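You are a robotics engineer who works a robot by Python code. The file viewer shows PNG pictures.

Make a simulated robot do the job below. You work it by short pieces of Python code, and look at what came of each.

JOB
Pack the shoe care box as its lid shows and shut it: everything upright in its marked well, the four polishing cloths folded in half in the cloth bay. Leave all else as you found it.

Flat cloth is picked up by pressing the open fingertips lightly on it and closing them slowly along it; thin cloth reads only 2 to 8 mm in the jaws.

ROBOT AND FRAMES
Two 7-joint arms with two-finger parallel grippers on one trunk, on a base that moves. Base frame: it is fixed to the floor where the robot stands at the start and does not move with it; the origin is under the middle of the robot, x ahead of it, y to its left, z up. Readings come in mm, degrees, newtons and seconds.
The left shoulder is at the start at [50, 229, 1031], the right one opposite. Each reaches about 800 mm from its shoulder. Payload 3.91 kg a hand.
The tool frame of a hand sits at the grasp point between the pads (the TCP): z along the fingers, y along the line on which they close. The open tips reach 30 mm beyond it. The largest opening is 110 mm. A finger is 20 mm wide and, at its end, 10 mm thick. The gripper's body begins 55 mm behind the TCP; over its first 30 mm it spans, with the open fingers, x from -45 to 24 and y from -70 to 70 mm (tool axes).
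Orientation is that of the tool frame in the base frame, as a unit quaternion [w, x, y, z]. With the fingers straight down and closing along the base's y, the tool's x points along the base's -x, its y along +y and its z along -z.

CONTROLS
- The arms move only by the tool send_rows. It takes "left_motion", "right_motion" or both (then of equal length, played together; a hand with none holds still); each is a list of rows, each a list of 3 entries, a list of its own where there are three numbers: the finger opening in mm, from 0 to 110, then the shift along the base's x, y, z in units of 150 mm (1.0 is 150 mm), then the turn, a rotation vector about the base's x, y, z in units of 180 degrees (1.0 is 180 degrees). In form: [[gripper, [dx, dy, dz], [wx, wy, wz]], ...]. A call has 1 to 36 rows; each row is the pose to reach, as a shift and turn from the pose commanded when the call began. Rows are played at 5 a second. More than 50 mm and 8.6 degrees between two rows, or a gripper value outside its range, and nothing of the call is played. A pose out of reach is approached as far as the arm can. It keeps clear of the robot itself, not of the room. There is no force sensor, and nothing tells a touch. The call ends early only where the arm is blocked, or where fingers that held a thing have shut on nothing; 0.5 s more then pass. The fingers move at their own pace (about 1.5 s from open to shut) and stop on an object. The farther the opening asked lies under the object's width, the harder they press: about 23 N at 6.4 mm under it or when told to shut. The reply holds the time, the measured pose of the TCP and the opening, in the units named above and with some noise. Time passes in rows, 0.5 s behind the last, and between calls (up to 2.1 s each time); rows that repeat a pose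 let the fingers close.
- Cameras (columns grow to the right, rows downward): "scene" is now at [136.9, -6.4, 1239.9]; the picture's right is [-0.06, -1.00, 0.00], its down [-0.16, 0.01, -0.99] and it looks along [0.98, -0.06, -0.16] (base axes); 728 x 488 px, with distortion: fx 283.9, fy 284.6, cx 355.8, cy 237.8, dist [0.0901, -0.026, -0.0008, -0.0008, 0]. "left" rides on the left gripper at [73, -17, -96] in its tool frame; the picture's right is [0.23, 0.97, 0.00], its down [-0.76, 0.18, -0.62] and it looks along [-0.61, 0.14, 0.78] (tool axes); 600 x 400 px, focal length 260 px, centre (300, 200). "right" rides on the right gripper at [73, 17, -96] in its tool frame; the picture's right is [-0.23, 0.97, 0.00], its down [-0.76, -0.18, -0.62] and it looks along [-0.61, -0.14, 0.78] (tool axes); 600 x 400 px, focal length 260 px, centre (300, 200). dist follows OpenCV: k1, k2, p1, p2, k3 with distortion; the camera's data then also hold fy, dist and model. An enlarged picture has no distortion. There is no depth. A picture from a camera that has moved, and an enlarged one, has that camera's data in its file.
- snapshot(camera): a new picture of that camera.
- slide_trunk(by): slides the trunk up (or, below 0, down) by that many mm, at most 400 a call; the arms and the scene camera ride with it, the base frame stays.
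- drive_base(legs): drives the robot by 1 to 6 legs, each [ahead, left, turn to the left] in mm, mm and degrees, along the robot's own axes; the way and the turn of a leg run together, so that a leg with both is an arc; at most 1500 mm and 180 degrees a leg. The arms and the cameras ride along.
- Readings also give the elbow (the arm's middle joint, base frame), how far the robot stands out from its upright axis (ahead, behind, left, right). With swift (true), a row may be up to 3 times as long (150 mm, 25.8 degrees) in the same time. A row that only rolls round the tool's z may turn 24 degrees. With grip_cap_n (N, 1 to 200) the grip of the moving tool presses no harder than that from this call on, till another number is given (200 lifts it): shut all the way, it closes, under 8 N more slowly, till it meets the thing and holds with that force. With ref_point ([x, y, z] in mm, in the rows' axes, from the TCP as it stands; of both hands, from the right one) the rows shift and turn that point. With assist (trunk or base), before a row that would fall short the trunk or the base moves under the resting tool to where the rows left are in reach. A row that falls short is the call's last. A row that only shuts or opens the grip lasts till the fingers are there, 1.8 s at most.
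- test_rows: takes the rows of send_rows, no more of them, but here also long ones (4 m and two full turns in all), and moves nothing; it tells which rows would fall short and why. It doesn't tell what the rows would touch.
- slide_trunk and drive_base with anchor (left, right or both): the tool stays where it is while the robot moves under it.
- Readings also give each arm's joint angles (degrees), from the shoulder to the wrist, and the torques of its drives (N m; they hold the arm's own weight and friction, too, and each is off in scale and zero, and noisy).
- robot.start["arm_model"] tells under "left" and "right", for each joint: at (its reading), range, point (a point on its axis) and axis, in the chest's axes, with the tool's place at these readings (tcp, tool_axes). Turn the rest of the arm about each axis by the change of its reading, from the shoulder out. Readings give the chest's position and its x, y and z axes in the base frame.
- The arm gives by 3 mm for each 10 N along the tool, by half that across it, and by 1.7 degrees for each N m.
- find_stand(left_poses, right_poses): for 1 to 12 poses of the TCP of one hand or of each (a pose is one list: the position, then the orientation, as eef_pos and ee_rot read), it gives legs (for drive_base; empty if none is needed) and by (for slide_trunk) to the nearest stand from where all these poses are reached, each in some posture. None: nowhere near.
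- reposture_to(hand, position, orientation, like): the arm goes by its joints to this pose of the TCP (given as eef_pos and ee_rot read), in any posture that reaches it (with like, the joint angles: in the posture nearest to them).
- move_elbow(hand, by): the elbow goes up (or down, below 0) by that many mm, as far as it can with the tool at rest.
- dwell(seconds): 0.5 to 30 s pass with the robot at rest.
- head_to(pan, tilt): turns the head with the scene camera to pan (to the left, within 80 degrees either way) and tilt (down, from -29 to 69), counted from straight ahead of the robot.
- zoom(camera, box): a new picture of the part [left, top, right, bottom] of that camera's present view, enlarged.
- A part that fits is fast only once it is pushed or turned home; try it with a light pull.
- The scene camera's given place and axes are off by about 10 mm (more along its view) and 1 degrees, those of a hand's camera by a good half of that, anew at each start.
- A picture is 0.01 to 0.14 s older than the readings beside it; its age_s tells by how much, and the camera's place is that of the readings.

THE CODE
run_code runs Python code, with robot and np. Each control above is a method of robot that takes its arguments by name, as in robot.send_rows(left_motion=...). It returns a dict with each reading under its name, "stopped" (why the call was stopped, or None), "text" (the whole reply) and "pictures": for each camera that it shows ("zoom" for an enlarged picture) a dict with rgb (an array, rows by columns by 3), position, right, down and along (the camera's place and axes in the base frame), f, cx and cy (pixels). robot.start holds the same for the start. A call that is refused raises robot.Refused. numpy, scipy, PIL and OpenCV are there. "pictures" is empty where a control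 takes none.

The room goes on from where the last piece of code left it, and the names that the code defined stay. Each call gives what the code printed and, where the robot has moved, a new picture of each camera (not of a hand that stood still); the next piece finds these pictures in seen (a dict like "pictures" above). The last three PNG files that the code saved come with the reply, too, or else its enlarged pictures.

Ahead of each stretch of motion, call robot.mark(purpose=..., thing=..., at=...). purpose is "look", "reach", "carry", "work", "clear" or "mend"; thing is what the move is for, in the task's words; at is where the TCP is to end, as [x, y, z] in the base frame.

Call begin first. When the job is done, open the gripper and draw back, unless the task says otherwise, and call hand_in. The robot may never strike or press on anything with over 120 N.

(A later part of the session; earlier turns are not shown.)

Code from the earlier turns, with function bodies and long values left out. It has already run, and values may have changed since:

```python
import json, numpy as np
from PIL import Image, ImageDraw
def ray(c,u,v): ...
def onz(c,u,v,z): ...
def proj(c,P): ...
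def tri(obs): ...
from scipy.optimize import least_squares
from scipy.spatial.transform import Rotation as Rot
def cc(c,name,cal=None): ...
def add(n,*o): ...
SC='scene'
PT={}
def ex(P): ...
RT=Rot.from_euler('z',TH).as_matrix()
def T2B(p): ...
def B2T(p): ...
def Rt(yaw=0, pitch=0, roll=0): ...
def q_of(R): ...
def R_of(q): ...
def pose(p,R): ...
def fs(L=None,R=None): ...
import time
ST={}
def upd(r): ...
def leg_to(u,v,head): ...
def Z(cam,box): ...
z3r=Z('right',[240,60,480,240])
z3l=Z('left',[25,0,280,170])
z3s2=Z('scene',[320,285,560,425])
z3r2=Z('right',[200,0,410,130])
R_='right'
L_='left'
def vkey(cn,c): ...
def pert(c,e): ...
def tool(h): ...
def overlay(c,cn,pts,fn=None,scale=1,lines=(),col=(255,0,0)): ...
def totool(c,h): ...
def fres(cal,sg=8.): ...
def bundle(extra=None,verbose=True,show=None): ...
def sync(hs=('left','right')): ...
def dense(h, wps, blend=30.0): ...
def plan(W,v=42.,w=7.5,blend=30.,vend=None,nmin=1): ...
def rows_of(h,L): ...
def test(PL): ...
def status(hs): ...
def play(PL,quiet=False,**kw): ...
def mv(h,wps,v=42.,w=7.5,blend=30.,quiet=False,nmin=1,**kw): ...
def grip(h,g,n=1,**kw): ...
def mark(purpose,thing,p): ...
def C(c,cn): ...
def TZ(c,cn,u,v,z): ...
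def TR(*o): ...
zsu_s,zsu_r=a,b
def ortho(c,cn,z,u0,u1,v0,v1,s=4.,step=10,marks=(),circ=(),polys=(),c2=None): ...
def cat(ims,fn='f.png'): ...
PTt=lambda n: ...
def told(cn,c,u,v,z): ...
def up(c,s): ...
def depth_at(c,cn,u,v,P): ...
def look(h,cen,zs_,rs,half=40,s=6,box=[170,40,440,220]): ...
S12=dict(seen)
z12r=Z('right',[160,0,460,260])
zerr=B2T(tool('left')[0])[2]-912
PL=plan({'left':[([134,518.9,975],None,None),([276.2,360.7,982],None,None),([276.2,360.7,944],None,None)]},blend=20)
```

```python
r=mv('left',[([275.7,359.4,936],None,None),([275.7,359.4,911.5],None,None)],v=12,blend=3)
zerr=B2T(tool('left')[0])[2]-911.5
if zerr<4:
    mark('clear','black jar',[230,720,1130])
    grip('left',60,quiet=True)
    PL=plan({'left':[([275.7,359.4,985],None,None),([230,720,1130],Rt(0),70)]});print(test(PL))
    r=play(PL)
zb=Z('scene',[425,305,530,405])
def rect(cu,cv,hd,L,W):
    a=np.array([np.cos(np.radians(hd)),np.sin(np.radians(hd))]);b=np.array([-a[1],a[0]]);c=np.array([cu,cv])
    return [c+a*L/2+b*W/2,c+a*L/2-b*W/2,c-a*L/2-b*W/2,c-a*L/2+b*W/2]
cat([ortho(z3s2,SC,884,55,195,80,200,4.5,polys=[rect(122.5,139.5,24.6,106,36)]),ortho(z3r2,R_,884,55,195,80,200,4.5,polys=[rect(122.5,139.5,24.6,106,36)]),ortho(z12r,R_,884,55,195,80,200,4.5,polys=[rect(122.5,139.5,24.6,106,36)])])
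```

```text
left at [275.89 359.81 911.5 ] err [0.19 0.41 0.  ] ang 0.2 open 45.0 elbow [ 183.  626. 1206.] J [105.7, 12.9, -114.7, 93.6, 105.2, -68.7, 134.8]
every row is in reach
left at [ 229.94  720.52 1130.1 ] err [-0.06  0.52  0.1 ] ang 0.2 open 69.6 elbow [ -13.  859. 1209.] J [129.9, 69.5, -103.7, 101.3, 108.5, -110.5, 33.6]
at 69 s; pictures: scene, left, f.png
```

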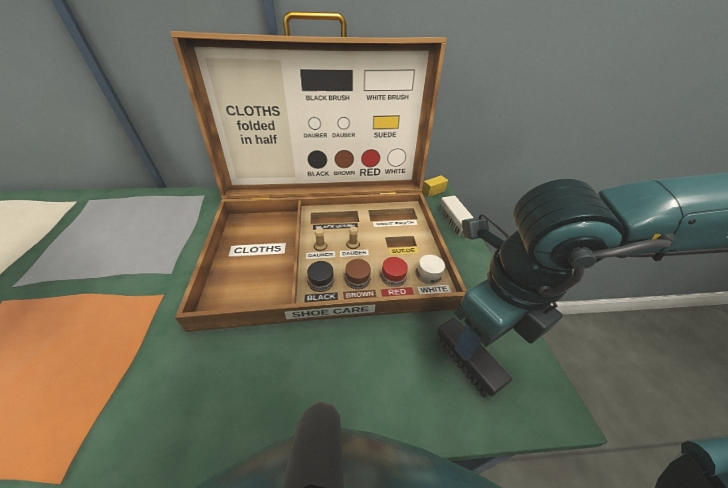

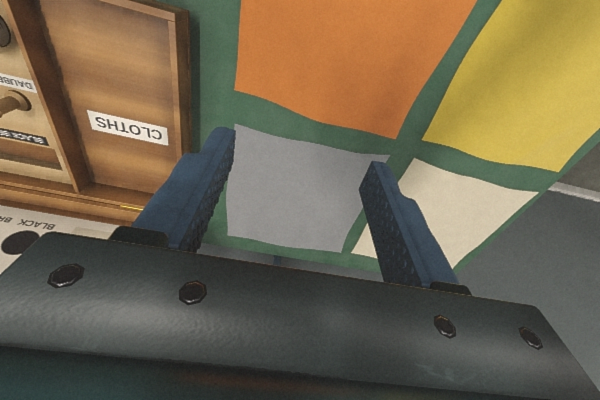

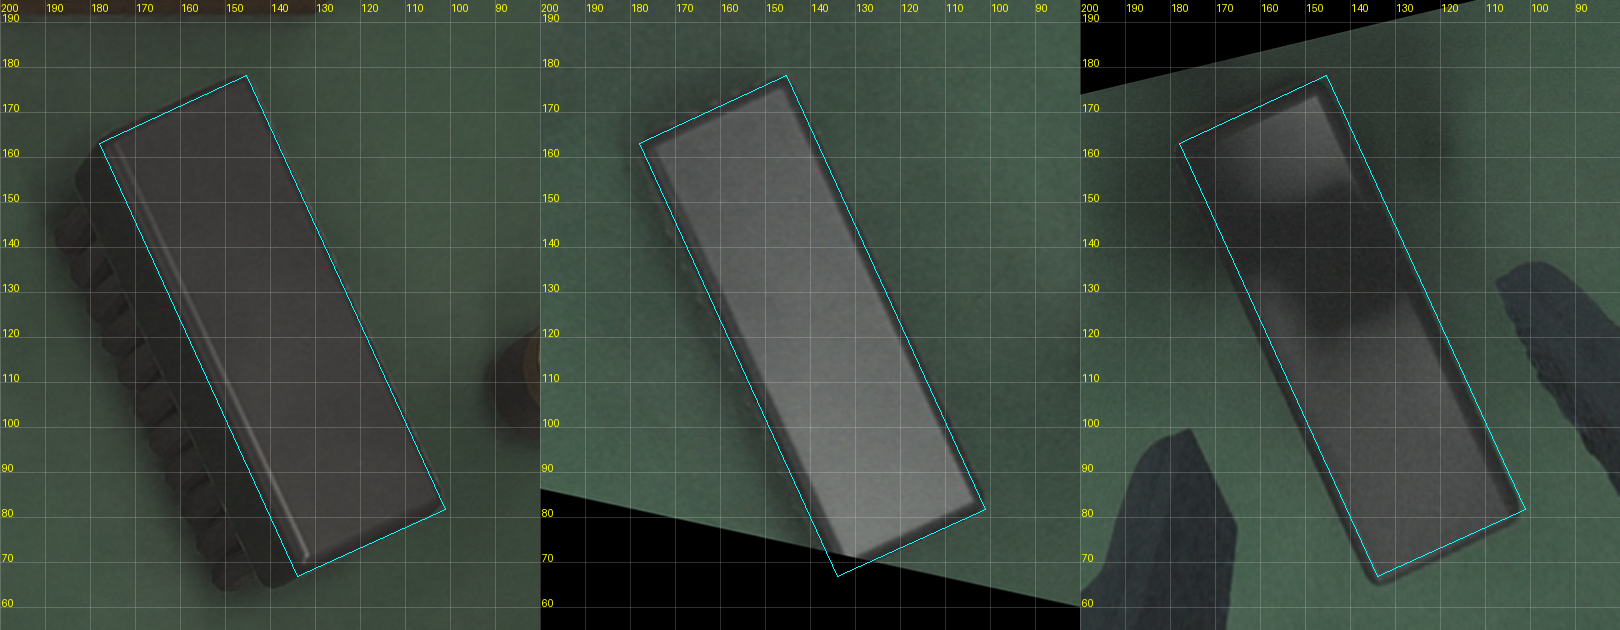

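```python
su=[TR((SC,zsu_s,253,256),(R_,zsu_r,314,175)),TR((SC,zsu_s,461,185),(R_,zsu_r,146,264)),TR((SC,zsu_s,379,124),(R_,zsu_r,205,320)),TR((SC,zsu_s,176,192),(R_,zsu_r,371,233)),TR((SC,zsu_s,226,387),(R_,zsu_r,316,93)),TR((SC,zsu_s,424,318),(R_,zsu_r,154,181))]
for a in su: print(a)
def fs2(L=None,R=None):
    kw={}
    if L: kw['left_poses']=L
    if R: kw['right_poses']=R
    r=robot.find_stand(**kw)
    if r.get('legs'):
        lg=r['legs'];x,y,h=ST['robot x, y, heading'];d=Rot.from_euler('z',h,degrees=True).apply([lg[0][0],lg[0][1],0])
        return lg,r['by'],B2T([x+d[0],y+d[1],0]).round(),h+sum(l[2] for l in lg)+14.4
    return r['text']
for du in(-20,0,15,30,45,60,80):
    print(du,fs2(R=[pose([575+du,52,900],Rt(115,-10)),pose([455,328,910],Rt(-90)),pose([443,42,900],Rt(-173))]))
print(ST['stands out'],B2T(ST['chest position']))
```

```text
(array([549.93,  76.8 , 881.21]), [0.2, 0.2])
(array([573.17,  23.26, 881.66]), [0.2, 0.2])
(array([598.18,  33.88, 881.84]), [0.2, 0.2])
(array([573.32,  87.53, 882.44]), [0.3, 0.3])
(array([549.51,  76.3 , 847.59]), [0.7, 0.7])
(array([575.63,  21.97, 844.94]), [0.5, 0.5])
-20 ([[-75.0, -75.0, 0.0], [0.0, 0.0, 60.0]], 0.0, array([-240.,  275.,    0.]), 60.0)
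0 legs: None
by: None
15 legs: None
by: None
30 legs: None
by: None
45 legs: None
by: None
60 legs: None
by: None
80 legs: None
by: None
[440.0, 300.0, 580.0, 550.0] [-164.8   346.71 1131.4 ]
at 69 s; pictures: scene
```

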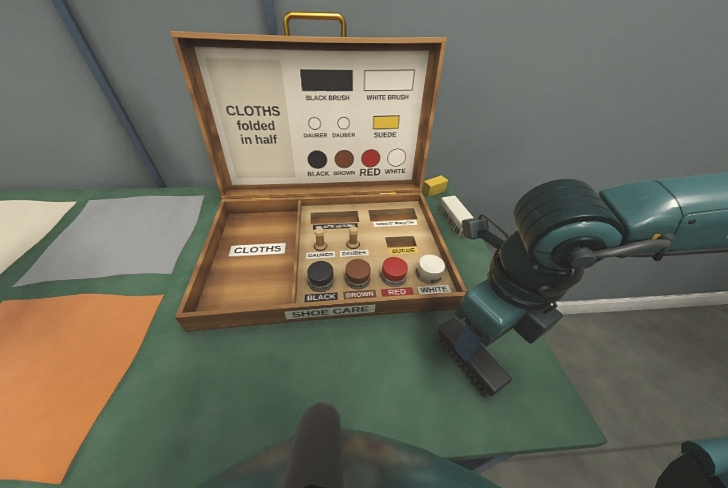

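```python
for pit in(0,10,15,20):
  for du in(0,15,30,45):
    print(pit,du,fs2(R=[pose([574+du,55,900],Rt(114,pit)),pose([455,328,910],Rt(-90)),pose([443,42,900],Rt(-173))]))
for v in (200,260,320,380):
  for u in (520,560,600):
    print(u,v,fs2(R=[pose([u,v,1300],Rt(0,40)),pose([u-60,v-300,1000],Rt(0))]))
```

```text
0 0 legs: None
by: None
0 15 legs: None
by: None
0 30 legs: None
by: None
0 45 legs: None
by: None
10 0 legs: None
by: None
10 15 legs: None
by: None
10 30 legs: None
by: None
10 45 legs: None
by: None
15 0 legs: None
by: None
15 15 legs: None
by: None
15 30 legs: None
by: None
15 45 legs: None
by: None
20 0 legs: None
by: None
20 15 legs: None
by: None
20 30 legs: None
by: None
20 45 legs: None
by: None
520 200 ([[0.0, 0.0, 15.0]], 100.0, array([-165.,  350.,    0.]), 15.0)
560 200 ([[-75.0, -150.0, 0.0], [0.0, 0.0, 60.0]], 100.0, array([-240.,  200.,    0.]), 60.0)
600 200 ([[300.0, -675.0, 0.0], [0.0, 0.0, 90.0]], 100.0, array([ 135., -325.,    0.]), 90.0)
520 260 ([[-75.0, -150.0, 0.0], [0.0, 0.0, 60.0]], 100.0, array([-240.,  200.,    0.]), 60.0)
560 260 ([[-75.0, -150.0, 0.0], [0.0, 0.0, 60.0]], 100.0, array([-240.,  200.,    0.]), 60.0)
600 260 legs: None
by: None
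520 320 ([[-75.0, -75.0, 0.0], [0.0, 0.0, 60.0]], 100.0, array([-240.,  275.,    0.]), 60.0)
560 320 ([[-75.0, -75.0, 0.0], [0.0, 0.0, 60.0]], 100.0, array([-240.,  275.,    0.]), 60.0)
600 320 ([[-75.0, -150.0, 0.0], [0.0, 0.0, 60.0]], 100.0, array([-240.,  200.,    0.]), 60.0)
520 380 ([[-75.0, -75.0, 0.0], [0.0, 0.0, 60.0]], 100.0, array([-240.,  275.,    0.]), 60.0)
560 380 ([[-75.0, 0.0, 0.0], [0.0, 0.0, 60.0]], 100.0, array([-240.,  350.,    0.]), 60.0)
600 380 ([[-75.0, -75.0, 0.0], [0.0, 0.0, 60.0]], 100.0, array([-240.,  275.,    0.]), 60.0)
at 69 s; pictures: scene
```

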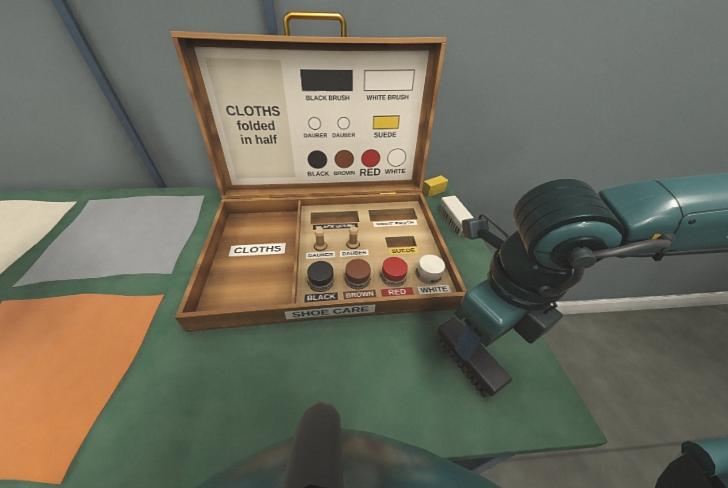

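```python
mark('reach','black brush',[122,141,902])
mv('right',[([122,141,902],Rt(-155.2),None)],v=25,quiet=True)
grip('right',0)
mark('carry','black brush',[455,330,909])
PL=plan({'right':[([122,141,975],None,None),([250,200,1030],Rt(-120),None)]});print(test(PL))
r=play(PL)
for pit in(0,10):
  for du in(-20,0,20):
    print(pit,du,fs2(R=[pose([574+du,55,900],Rt(114,pit)),pose([455,328,910],Rt(-90)),pose([443,42,900],Rt(-173))]),fs2(R=[pose([574+du,55,900],Rt(114,pit))]))
for v in (200,320):
  for u in (520,560,600,640):
    print(u,v,fs2(R=[pose([u,v,1300],Rt(0,40)),pose([u-60,v-300,1000],Rt(0))]))
```

```text
right at [122.31 141.26 901.9 ] err [ 0.31  0.26 -0.1 ] ang 0.1 open 37.2 elbow [  55. -135. 1188.] J [111.6, 57.5, -123.8, 140.7, -94.4, 71.6, 55.5]
every row is in reach
right at [ 250.2  199.7 1030.3] err [ 0.2 -0.3  0.3] ang 0.3 open 37.2 elbow [ 111.  -65. 1241.] J [117.1, 39.3, -106.5, 109.1, -69.8, 84.9, 5.8]
0 -20 ([[-75.0, -150.0, 0.0], [0.0, 0.0, 60.0]], 0.0, array([-240.,  200.,    0.]), 60.0) ([[375.0, -675.0, 0.0], [0.0, 0.0, 60.0]], 0.0, array([ 210., -325.,    0.]), 60.0)
0 0 legs: None
by: None ([[375.0, -675.0, 0.0], [0.0, 0.0, 60.0]], 0.0, array([ 210., -325.,    0.]), 60.0)
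0 20 legs: None
by: None ([[375.0, -675.0, 0.0], [0.0, 0.0, 60.0]], 0.0, array([ 210., -325.,    0.]), 60.0)
10 -20 legs: None
by: None ([[300.0, -675.0, 0.0], [0.0, 0.0, 60.0]], 0.0, array([ 135., -325.,    0.]), 60.0)
10 0 legs: None
by: None ([[300.0, -675.0, 0.0], [0.0, 0.0, 60.0]], 0.0, array([ 135., -325.,    0.]), 60.0)
10 20 legs: None
by: None ([[375.0, -675.0, 0.0], [0.0, 0.0, 60.0]], 0.0, array([ 210., -325.,    0.]), 60.0)
520 200 ([[0.0, 0.0, 15.0]], 100.0, array([-165.,  350.,    0.]), 15.0)
560 200 ([[-75.0, -150.0, 0.0], [0.0, 0.0, 60.0]], 100.0, array([-240.,  200.,    0.]), 60.0)
600 200 ([[300.0, -675.0, 0.0], [0.0, 0.0, 90.0]], 100.0, array([ 135., -325.,    0.]), 90.0)
640 200 ([[375.0, -675.0, 0.0], [0.0, 0.0, 90.0]], 100.0, array([ 210., -325.,    0.]), 90.0)
520 320 ([[-75.0, -75.0, 0.0], [0.0, 0.0, 60.0]], 100.0, array([-240.,  275.,    0.]), 60.0)
560 320 ([[-75.0, -75.0, 0.0], [0.0, 0.0, 60.0]], 100.0, array([-240.,  275.,    0.]), 60.0)
600 320 ([[-75.0, -150.0, 0.0], [0.0, 0.0, 60.0]], 100.0, array([-240.,  200.,    0.]), 60.0)
640 320 legs: None
by: None
at 73 s; pictures: scene, right
```

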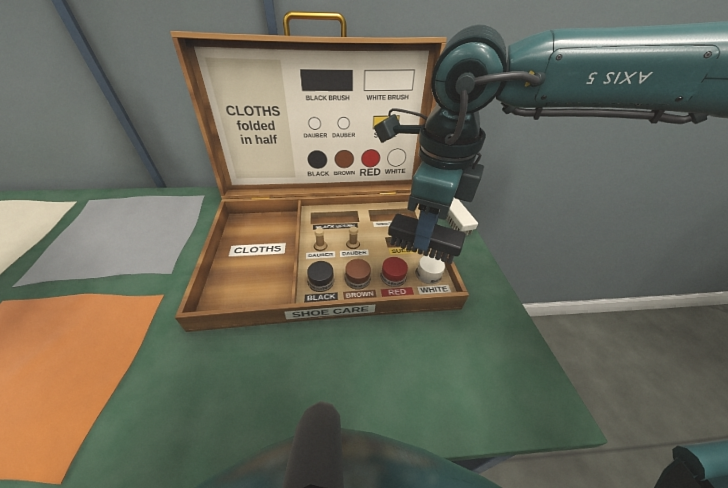

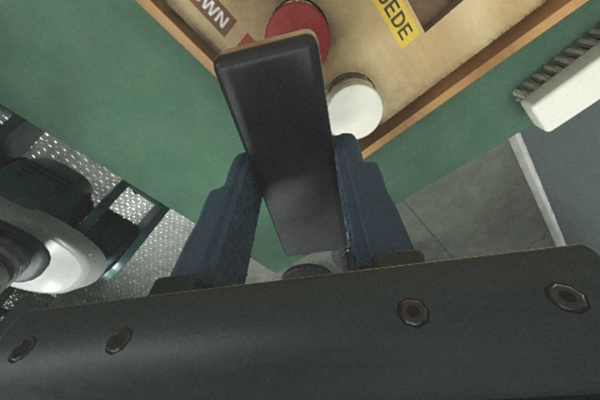

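```python
zb=Z('right',[0,100,210,320])
cat([ortho(S12['right'],R_,200,-600,200,-100,800,.7,step=100),ortho(S12['left'],L_,200,-600,200,-100,800,.7,step=100),ortho(seen['right'],R_,200,-600,200,-100,800,.7,step=100)],'a.png')
up(zb,1.5).save('b.png')
```

```text
at 73 s; pictures: a.png, b.png
```

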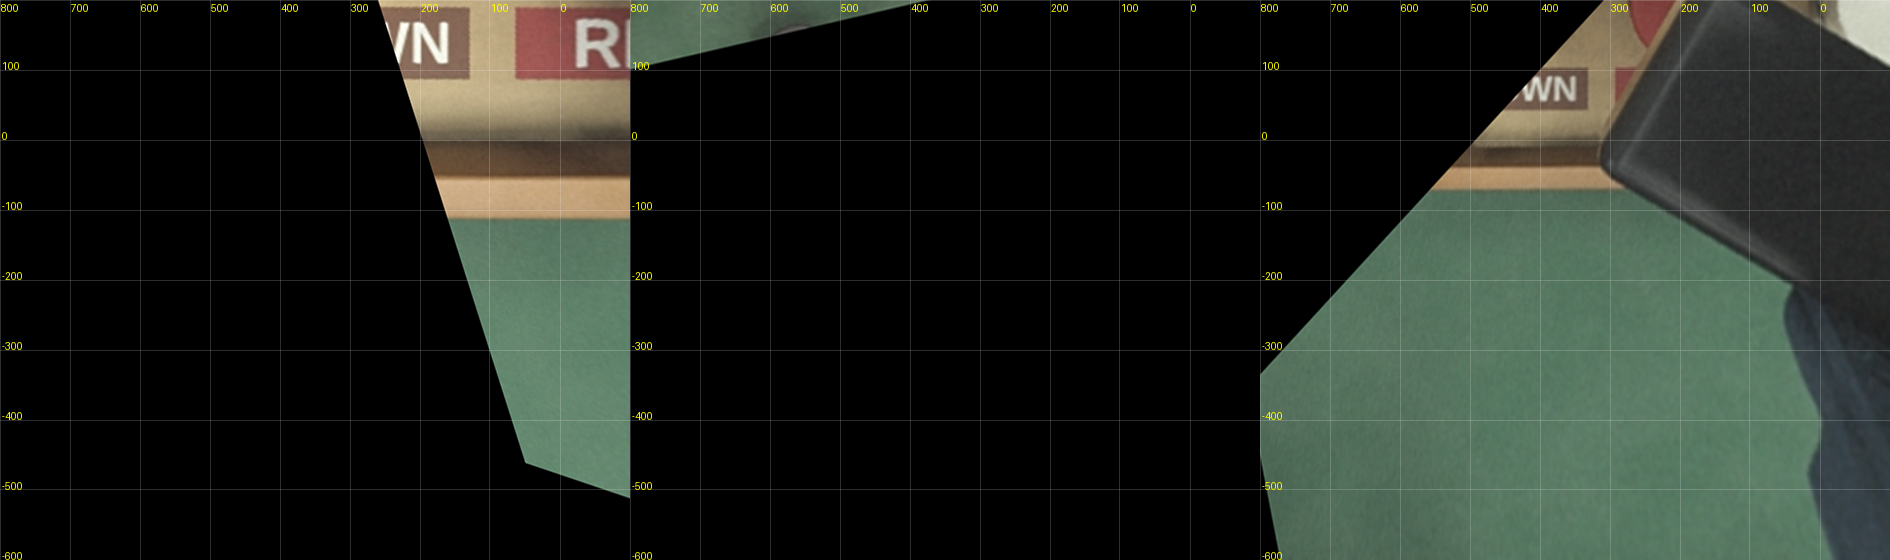

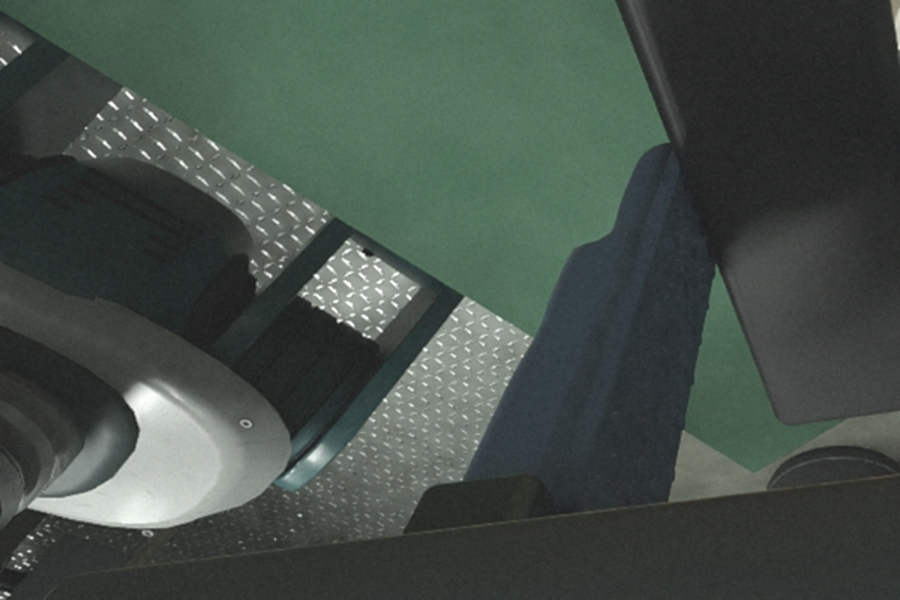

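```python
import os
print([f for f in sorted(os.listdir('.')) if 'zoom' not in f][-40:])
out=set();t0=time.time()
rng=np.random.default_rng(0)
for i in range(260):
    u=rng.uniform(470,640);v=rng.uniform(150,800);z=rng.choice([1150,1250,1350])
    m=rng.integers(3)
    if m==0: a=fs2(R=[pose([u+80,v,z+150],Rt(0,40))],L=[pose([u-rng.uniform(0,200),v+rng.uniform(200,600),z+150],Rt(0,40))])
    elif m==1: a=fs2(L=[pose([u+80,v,z+150],Rt(0,40))],R=[pose([u-rng.uniform(0,200),v-rng.uniform(200,600),z+150],Rt(0,40))])
    else: a=fs2(L=[pose([u+60,v+229,z+150],Rt(0,40))],R=[pose([u+60,v-229,z+150],Rt(0,40))])
    if not isinstance(a,str): out.add((round(a[3]),a[1],int(a[2][0]),int(a[2][1])))
    if time.time()-t0>90: break
import collections
D=collections.defaultdict(list)
for h,by,u,v in sorted(out):
    if -300<u<0: D[(h,by,u)].append(v)
for k in D: print(k,D[k])
```

```text
['.link', '.mark', '.new', '.shown', 'a.png', 'b.png', 'c.png', 'f.png', 'now.json', 'pics', 'printed.txt']
(-15, 100.0, -165) [350, 425, 500]
(0, 100.0, -165) [725]
(15, 100.0, -165) [350, 425, 500, 575, 650, 800, 875]
at 73 s; pictures: scene
```

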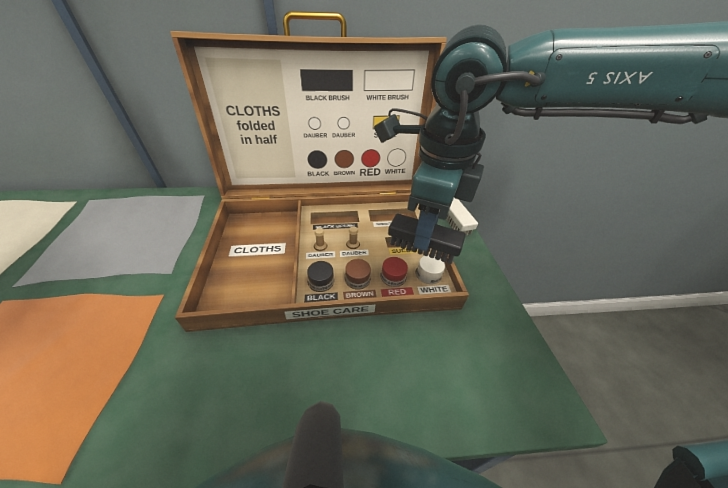

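```python
fl=sorted(os.listdir('pics'));print(len(fl),[f for f in fl if 'right' in f or 'left' in f])
im=Image.open('pics/'+[f for f in fl if 'right' in f][-1]);print(im.info)
```

```text
258 ['000_left.json', '000_left.png', '000_right.json', '000_right.png', '001_left.json', '001_left.png', '001_right.json', '001_right.png', '009_left.json', '009_left.png', '009_right.json', '009_right.png', '020_left.json', '020_left.png', '020_right.json', '020_right.png', '040_left.json', '040_left.png', '040_right.json', '040_right.png', '097_left.json', '097_left.png', '097_right.json', '097_right.png', '101_left.json', '101_left.png', '101_right.json', '101_right.png', '118_left.json', '118_left.png', '118_right.json', '118_right.png', '124_left.json', '124_left.png', '124_right.json', '124_right.png', '134_left.json', '134_left.png', '134_right.json', '134_right.png', '140_left.json', '140_left.png', '140_right.json', '140_right.png', '144_left.json', '144_left.png', '144_right.json', '144_right.png', '150_left.json', '150_left.png', '150_right.json', '150_right.png', '156_left.json', '156_left.png', '156_right.json', '156_right.png', '161_left.json', '161_left.png', '161_right.json', '161_right.png', '166_left.json', '166_left.png', '166_right.json', '166_right.png', '171_left.json', '171_left.png', '171_right.json', '171_right.png', '175_left.json', '175_left.png', '175_right.json', '175_right.png', '179_left.json', '179_left.png', '179_right.json', '179_right.png', '185_left.json', '185_left.png', '185_right.json', '185_right.png', '191_left.json', '191_left.png', '191_right.json', '191_right.png', '196_left.json', '196_left.png', '196_right.json', '196_right.png', '202_left.json', '202_left.png', '202_right.json', '202_right.png', '210_left.json', '210_left.png', '210_right.json',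 '210_right.png', '239_left.json', '239_left.png', '239_right.json', '239_right.png', '264_left.json', '264_left.png', '264_right.json', '264_right.png', '526_left.json', '526_left.png', '526_right.json', '526_right.png']
{}
at 73 s; pictures: none, as the robot has not moved
```

```python
def load(n):
    d=json.load(open('pics/'+n+'.json'));c={k:(np.array(v) if isinstance(v,list) else v) for k,v in d.items()};c['rgb']=np.array(Image.open('pics/'+n+'.png').convert('RGB'));return c
print(json.load(open('pics/156_right.json')))
for n in('156_right','185_left','185_right','196_left'):
    c=load(n);print(n,B2T(c['position']))
def br(c,s=1.5): 
    a=(255*(c['rgb']/255.)**.55).astype('u1');return Image.fromarray(a).resize((int(a.shape[1]*s),int(a.shape[0]*s)),Image.LANCZOS)
cat([br(load('156_right')),br(load('185_left'))],'a.png');cat([br(load('185_right')),br(load('196_left'))],'b.png')
```

```text
{'position': [619.3, 93.1, 1046.9], 'right': [0.999, 0.0436, 0.0001], 'down': [0.0341, -0.7829, 0.6212], 'along': [0.0272, -0.6206, -0.7836], 'f': 259.6, 'cx': 300.0, 'cy': 200.0, 'age_s': 0.025}
156_right [  85.98  386.11 1046.9 ]
185_left [ 254.09  221.55 1041.1 ]
185_right [ 195.61  155.74 1042.1 ]
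196_left [ 254.9   288.35 1040.5 ]
at 73 s; pictures: a.png, b.png
```

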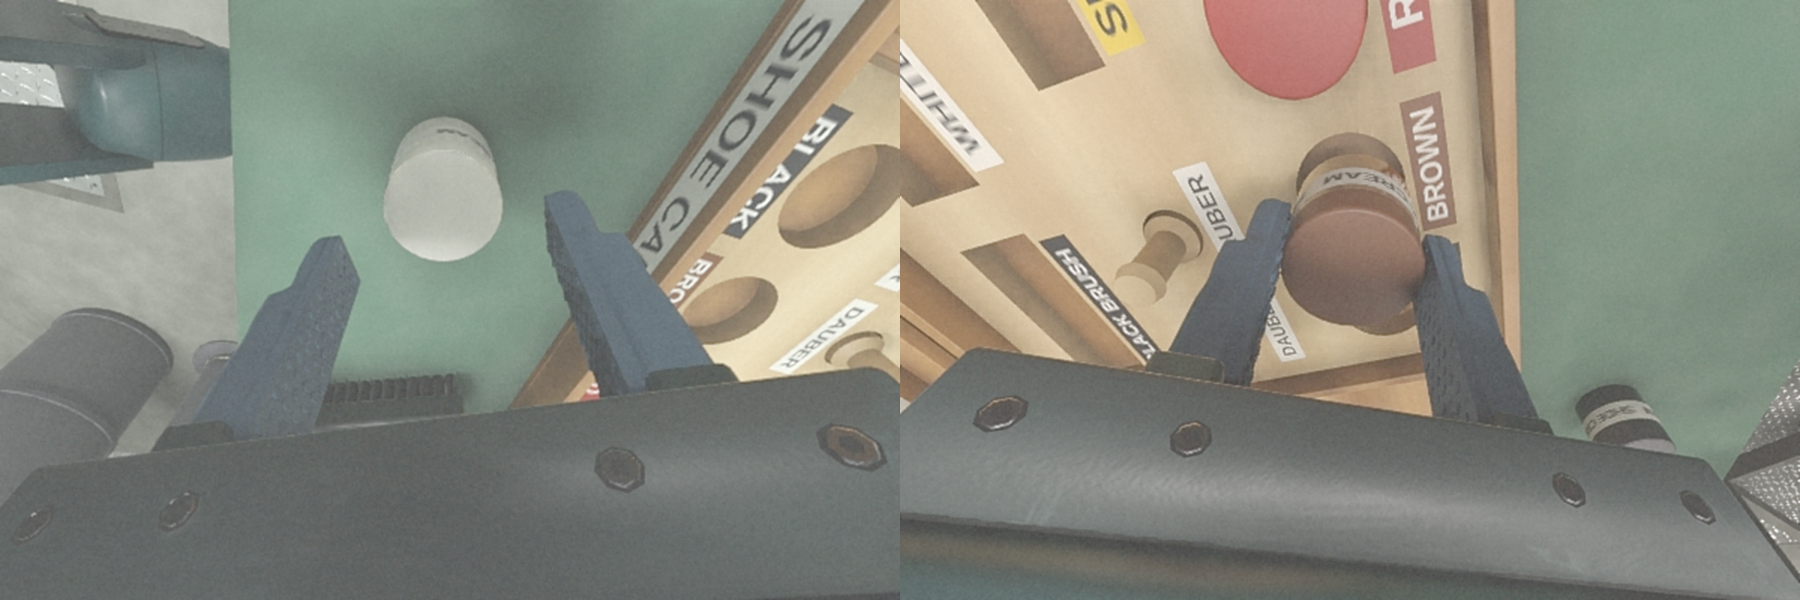

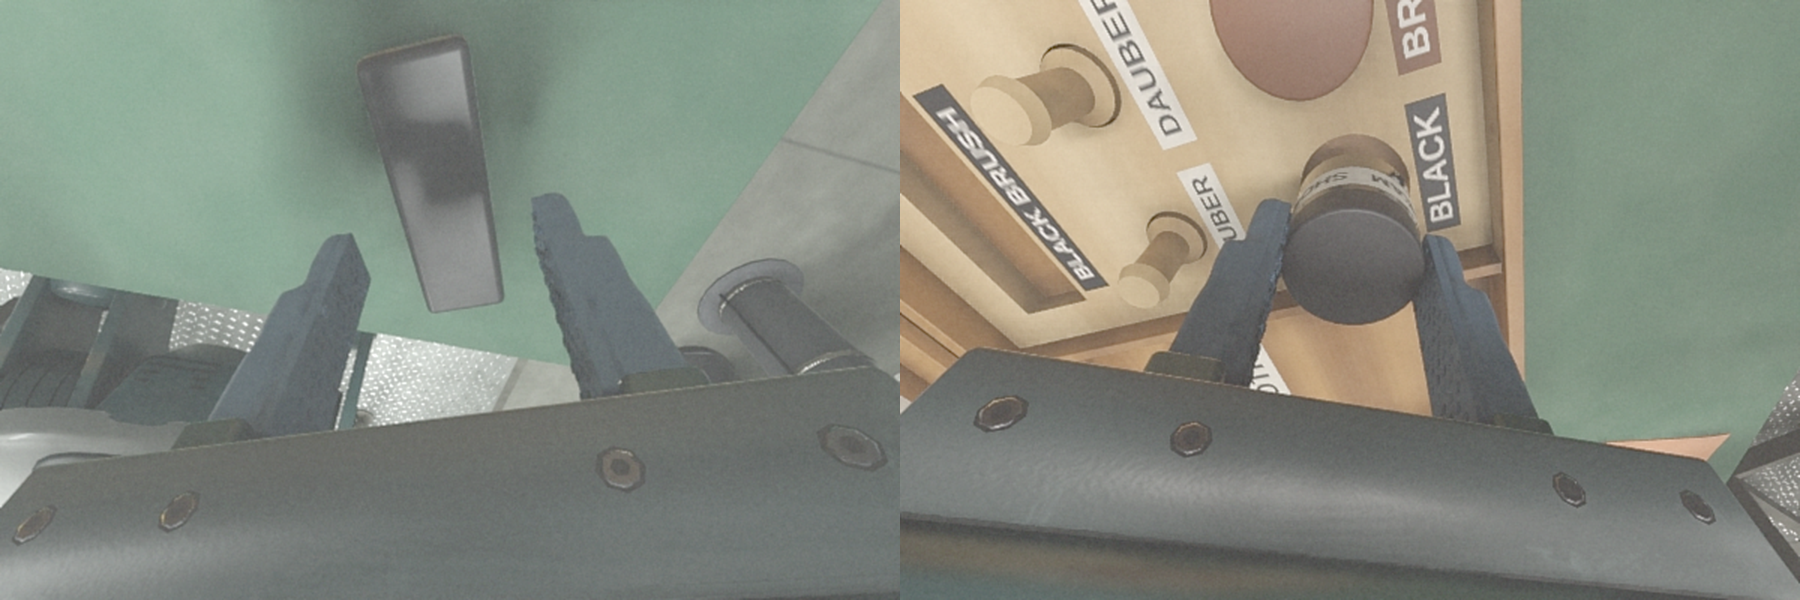

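```python
lg=leg_to(-215,255,50);print(lg)
mark('carry','black brush',[455,330,909])
r=upd(robot.drive_base(legs=[lg],anchor='right'));print(r['stopped'],r['text'][:200]);sync();status(['left','right'])
print(B2T(ST['chest position']),ST['robot x, y, heading'])
upd(robot.head_to(pan=-50,tilt=40))
PL=plan({'right':[([440,330,1010],Rt(-90),None),([455,330,985],None,None),([455,330,942],None,None)]});print(test(PL))
```

```text
[-88.4265929746674, -67.10635449945937, 50.0]
None time: 80.7
left_eef_pos: [394.4, 571.8, 1129.8]
left_ee_rot: [-0.001, -0.31, 0.951, 0.002]
left_opening: 69.6
left_joint angles: [129.9, 69.4, -103.7, 101.3, 108.5, -110.6, 33.8]
left_joint torques: [
left at [-250.9   793.84 1129.8 ] err [0. 0. 0.] ang 0.0 open 69.6 elbow [-512.  695. 1209.] J [129.9, 69.4, -103.7, 101.3, 108.5, -110.6, 33.8]
right at [ 251.26  203.58 1029.5 ] err [0. 0. 0.] ang 0.0 open 37.2 elbow [ 215.  -72. 1103.] J [130.6, 100.2, -106.0, 133.2, -77.8, 111.9, 25.9]
[-214.57  251.85 1131.1 ] [291.9, 37.2, 36.0]
every row is in reach
at 82 s; pictures: scene, right, left
```

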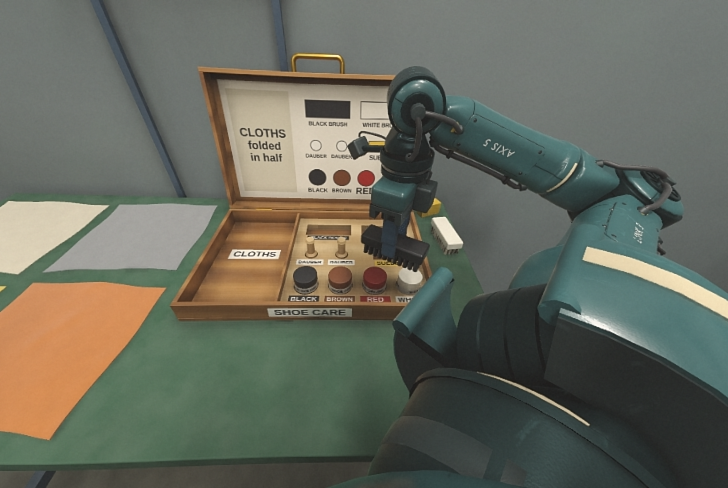

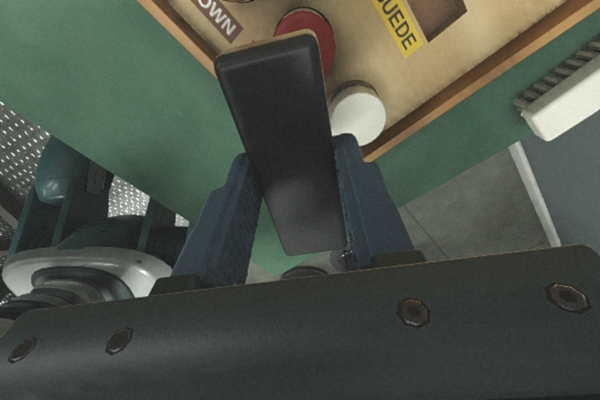

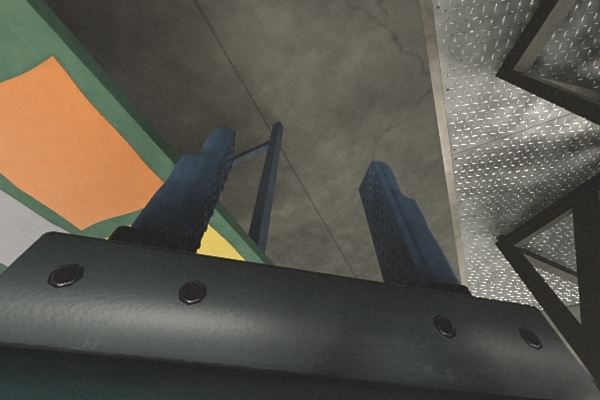

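```python
r=play(PL)
z16=Z('right',[120,0,480,270]);z16s=Z('scene',[285,195,390,265])
print(TZ(seen['left'],L_,497,75,0),TZ(seen['left'],L_,497,238,0))
def rr(c,cn,z,cu,cv,L,W,s=6,hd=90): return ortho(c,cn,z,cu-35,cu+35,cv-70,cv+70,s,polys=[rect(cu,cv,hd,L,W)],c2=cc(c,cn))
def vcat(ims,fn='f.png'):
    W=Image.new('RGB',(max(i.width for i in ims),sum(i.height for i in ims)));y=0
    for i in ims: W.paste(i,(0,y));y+=i.height
    W.save(fn)
vcat([rr(z16,R_,874.5,455,330,110.5,41),rr(z16,R_,926,455,330,106,38)],'a.png')
vcat([rr(z16s,SC,872.5,455,328,110.5,41),rr(z16s,SC,924,455,328,106,38)],'b.png')
```

```text
right at [455.12 329.64 942.  ] err [ 0.12 -0.36  0.  ] ang 0.3 open 37.2 elbow [ 295.   79. 1168.] J [107.8, 64.9, -115.4, 78.1, -80.7, 82.8, -29.0]
[-914.87 1355.35    0.  ] [-904.   2489.48    0.  ]
at 85 s; pictures: scene, right, a.png, b.png
```

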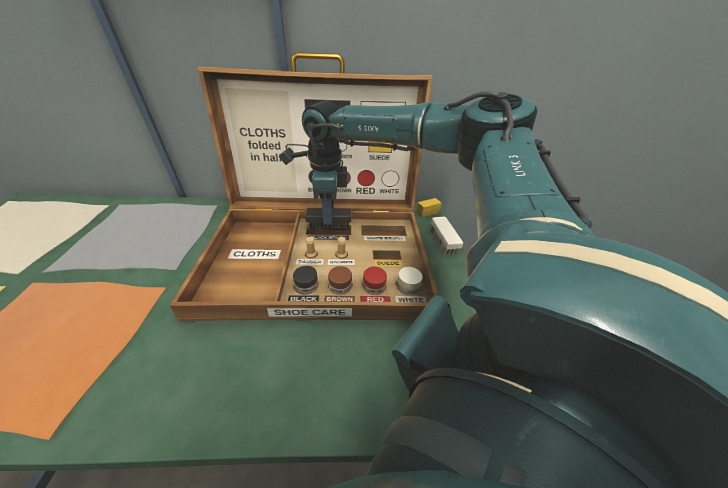

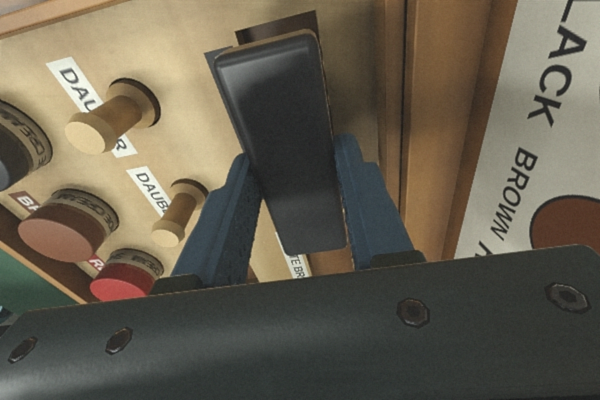

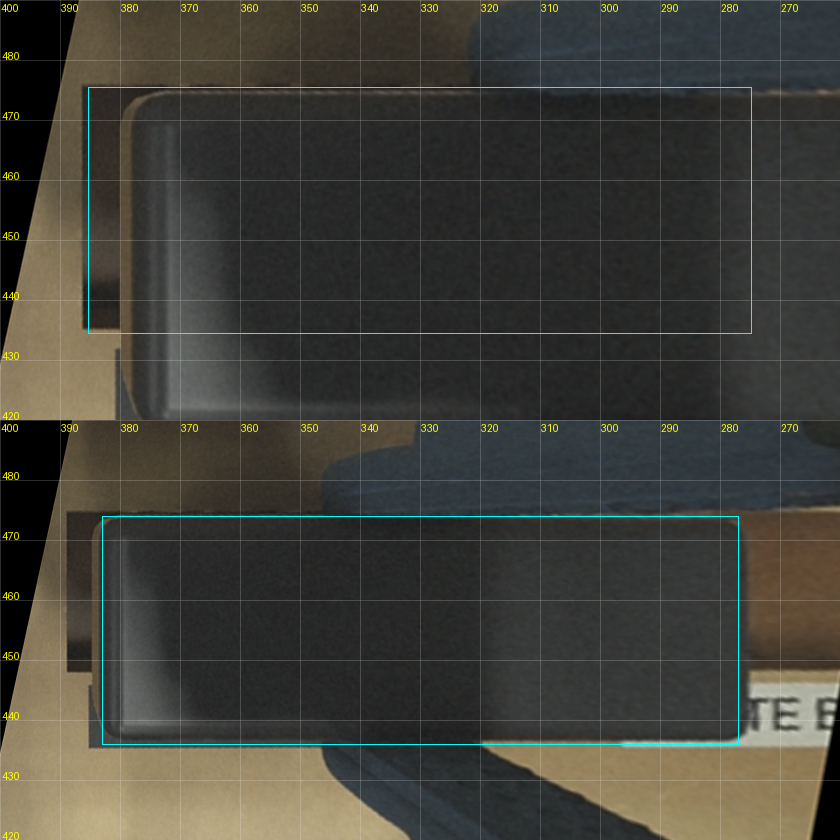

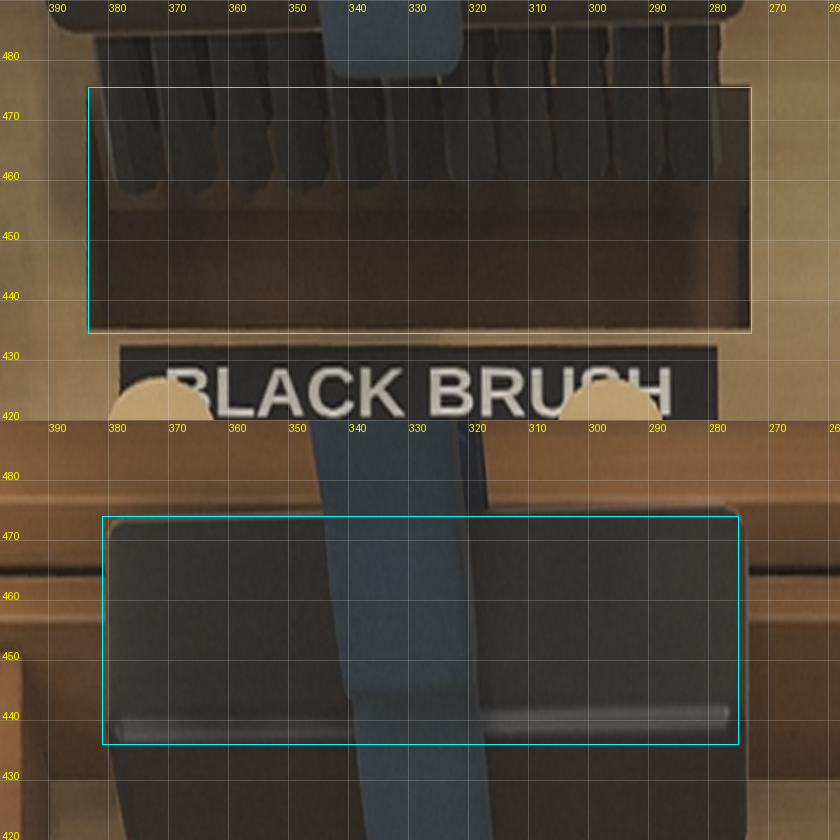

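```python
r=mv('right',[([455.3,331.2,934],None,None),([455.3,331.2,909],None,None)],v=10,blend=3)
a=Z('right',[160,0,430,180]);b=Z('scene',[285,195,390,265]);cat([up(a,1),up(b,1)])
```

```text
right at [454.99 331.36 910.2 ] err [-0.31  0.16  1.2 ] ang 0.2 open 37.2 elbow [ 297.   83. 1158.] J [103.8, 64.4, -115.8, 77.7, -81.2, 78.5, -28.9]
at 86 s; pictures: scene, right, f.png
```

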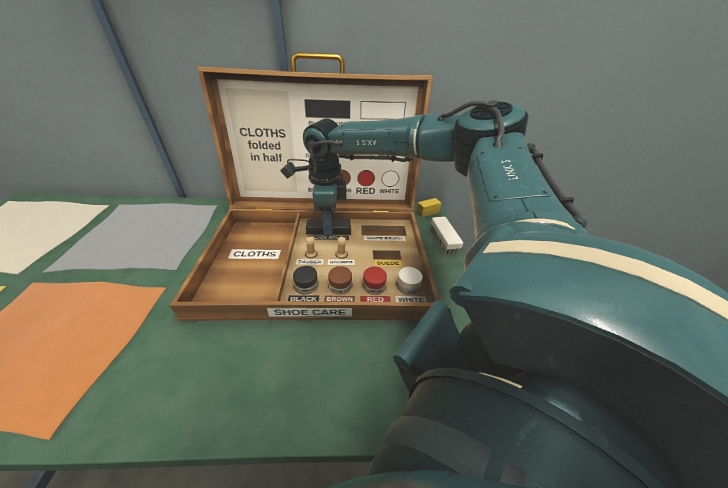

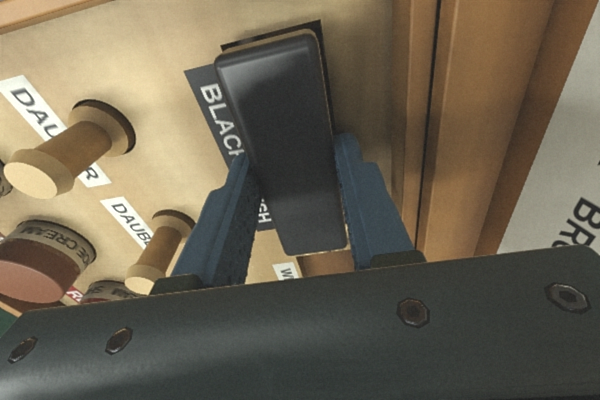

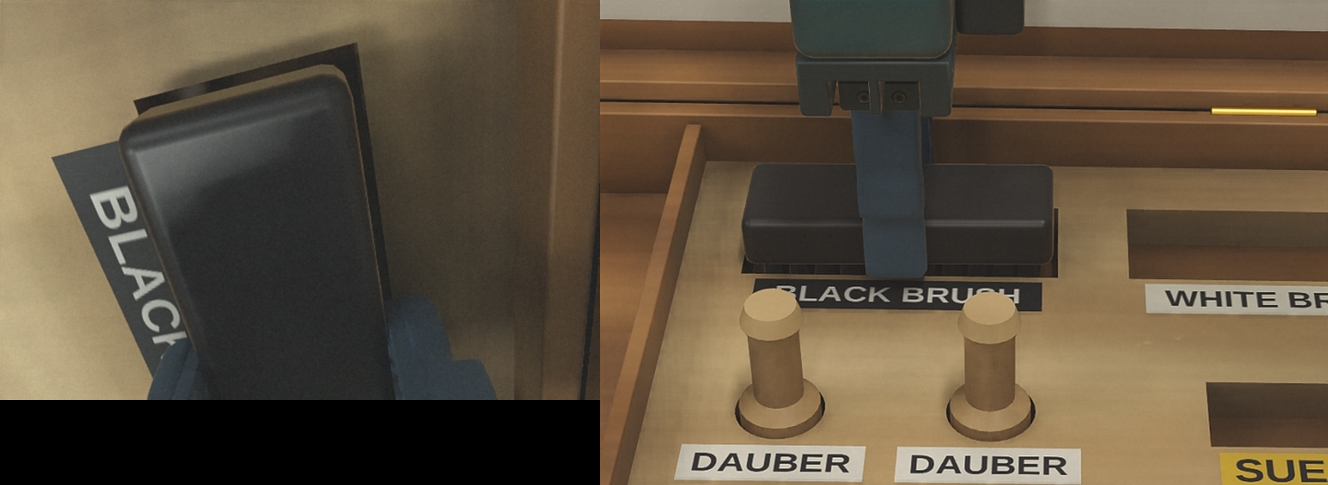

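```python
mark('clear','black brush',[455,331,975])
grip('right',48,quiet=True)
mark('reach','white brush',[443,43,902])
PL=plan({'right':[([455.3,331.2,975],None,None),([405,190,995],Rt(-125),58),([443,43,985],Rt(-173),None),([443,43,945],None,None)]});print(test(PL))
r=play(PL)
z17=Z('right',[160,0,460,260])
cat([ortho(z17,R_,887,375,510,0,90,6,polys=[rect(443,43,7,106,37)],c2=cc(z17,R_)),ortho(z3l,L_,885.5,375,510,0,90,6,polys=[rect(443,43,7,106,37)])])
```

```text
every row is in reach
right at [442.68  42.32 945.5 ] err [-0.32 -0.68  0.5 ] ang 0.4 open 57.6 elbow [ 182. -100. 1093.] J [115.6, 107.8, -105.7, 89.4, -97.4, 98.7, 25.3]
at 90 s; pictures: scene, right, f.png
```

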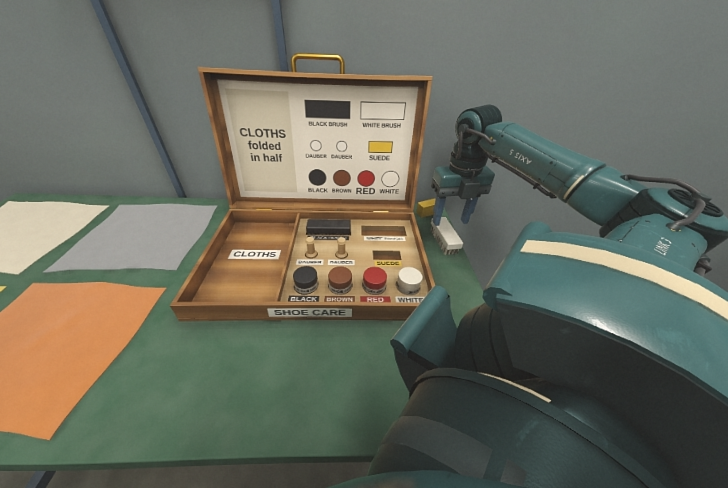

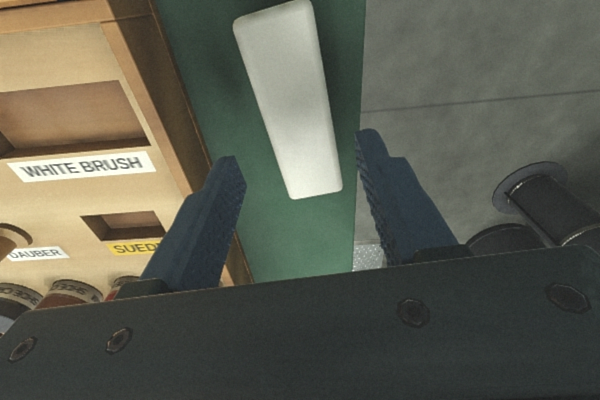

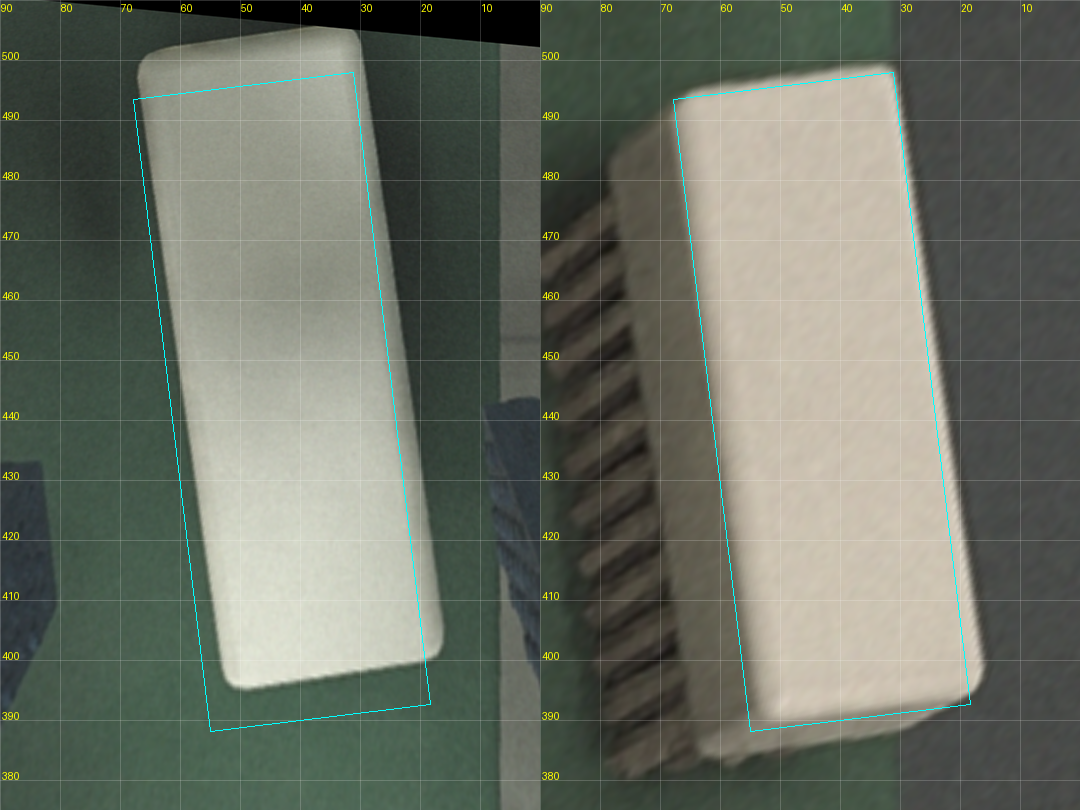

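```python
c=seen['right']
zw=Z('right',[0,40,210,260])
ims=[ortho(zw,R_,874,340,490,110,240,5,c2=cc(zw,R_),marks=[PTt(n) for n in('wFR','wBR','wFL','wBL','sFR','sBR','sBL')])]
zs_=Z('scene',[400,185,490,265])
ims.append(ortho(zs_,SC,885.5,375,510,0,90,5,polys=[rect(450,41.5,8.3,106,37)]));ims.append(ortho(z3r,R_,885.5,375,510,0,90,5,polys=[rect(450,41.5,8.3,106,37)]))
cat(ims)
```

```text
at 90 s; pictures: f.png
```

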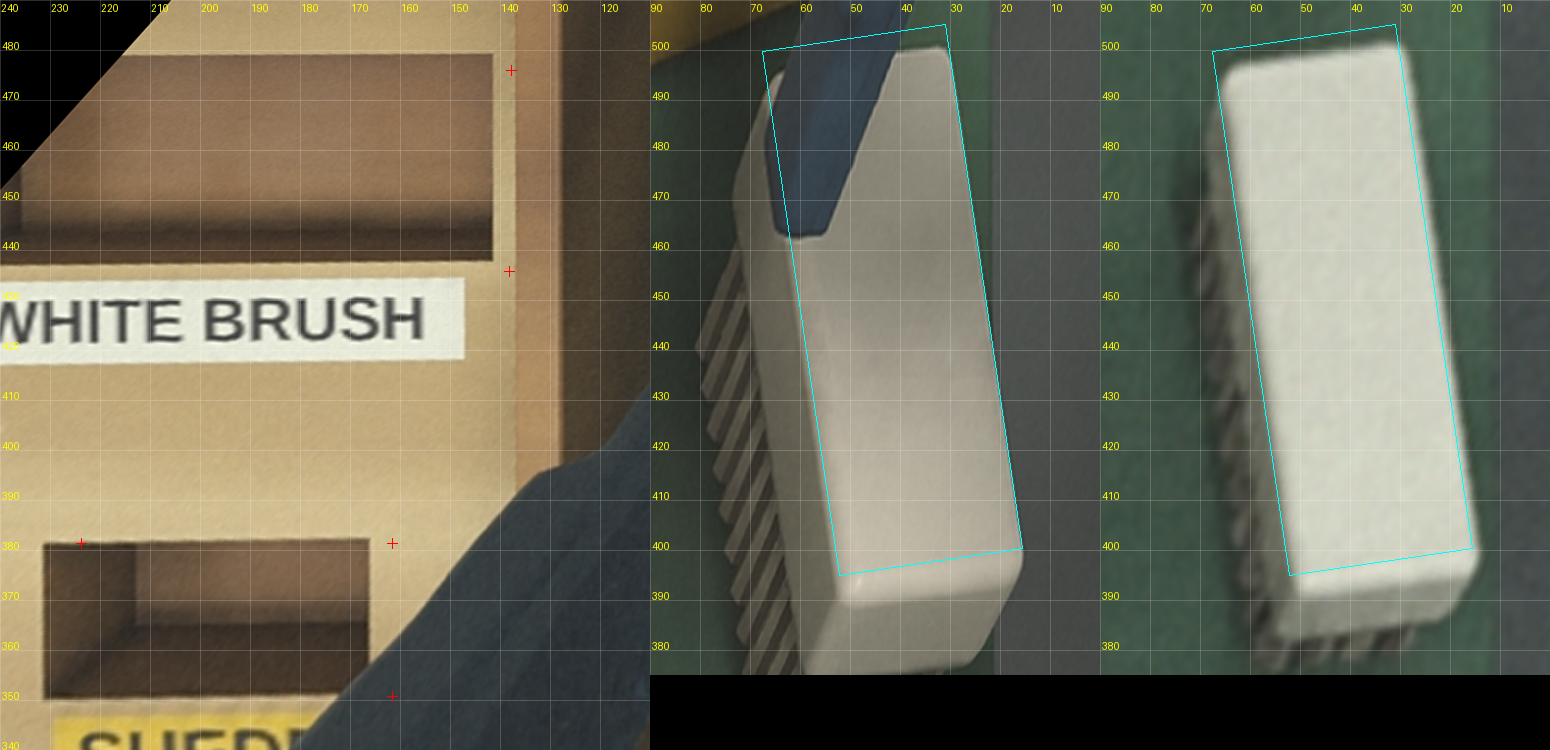

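```python
def o2pix(c2,u,v,z): return proj(c2,T2B([u,v,z]))
def pnp(c,cn,pairs,sp=4.,sr=.4):
    c0=cc(c,cn)
    def f(e):
        c2=pert(c0,e);return np.r_[np.ravel([(proj(c2,P)-uv)/1.2 for P,uv in pairs]),e[:3]/sp,e[3:]/sr]
    so=least_squares(f,np.zeros(6));return so.x,so.fun[:-6]
c2=cc(zw,R_)
meas={'wBR':(479.2,141.5),'wFR':(437.8,141.4),'sBR':(382.3,166),'sBL':(381.1,231.2),'sFL':(350,231.2)}
e,res=pnp(zw,R_,[(PT[n],o2pix(c2,u,v,874)) for n,(u,v) in meas.items()]);print(RT.T@e[:3],RT.T@e[3:],res)
p,R=tool('right');Q=Rot.from_rotvec(np.radians(e[3:])).as_matrix();ptrue=c2['position']+e[:3]+Q@(p-c2['position']);print('true-told at TCP',RT.T@(ptrue-p))
cat([ortho(z17,R_,z,375,510,0,90,5,polys=[rect(451,41.5,8.3,106,37)],c2=cc(z17,R_)) for z in(887,890,893)])
```

```text
[-3.98  0.38 -4.97] [-0.38 -0.02  0.1 ] [ 0.48 -0.02 -1.1   0.07  0.24  0.61  0.22 -0.65  0.23 -0.04]
true-told at TCP [-3.96 -0.29 -5.07]
at 90 s; pictures: f.png
```

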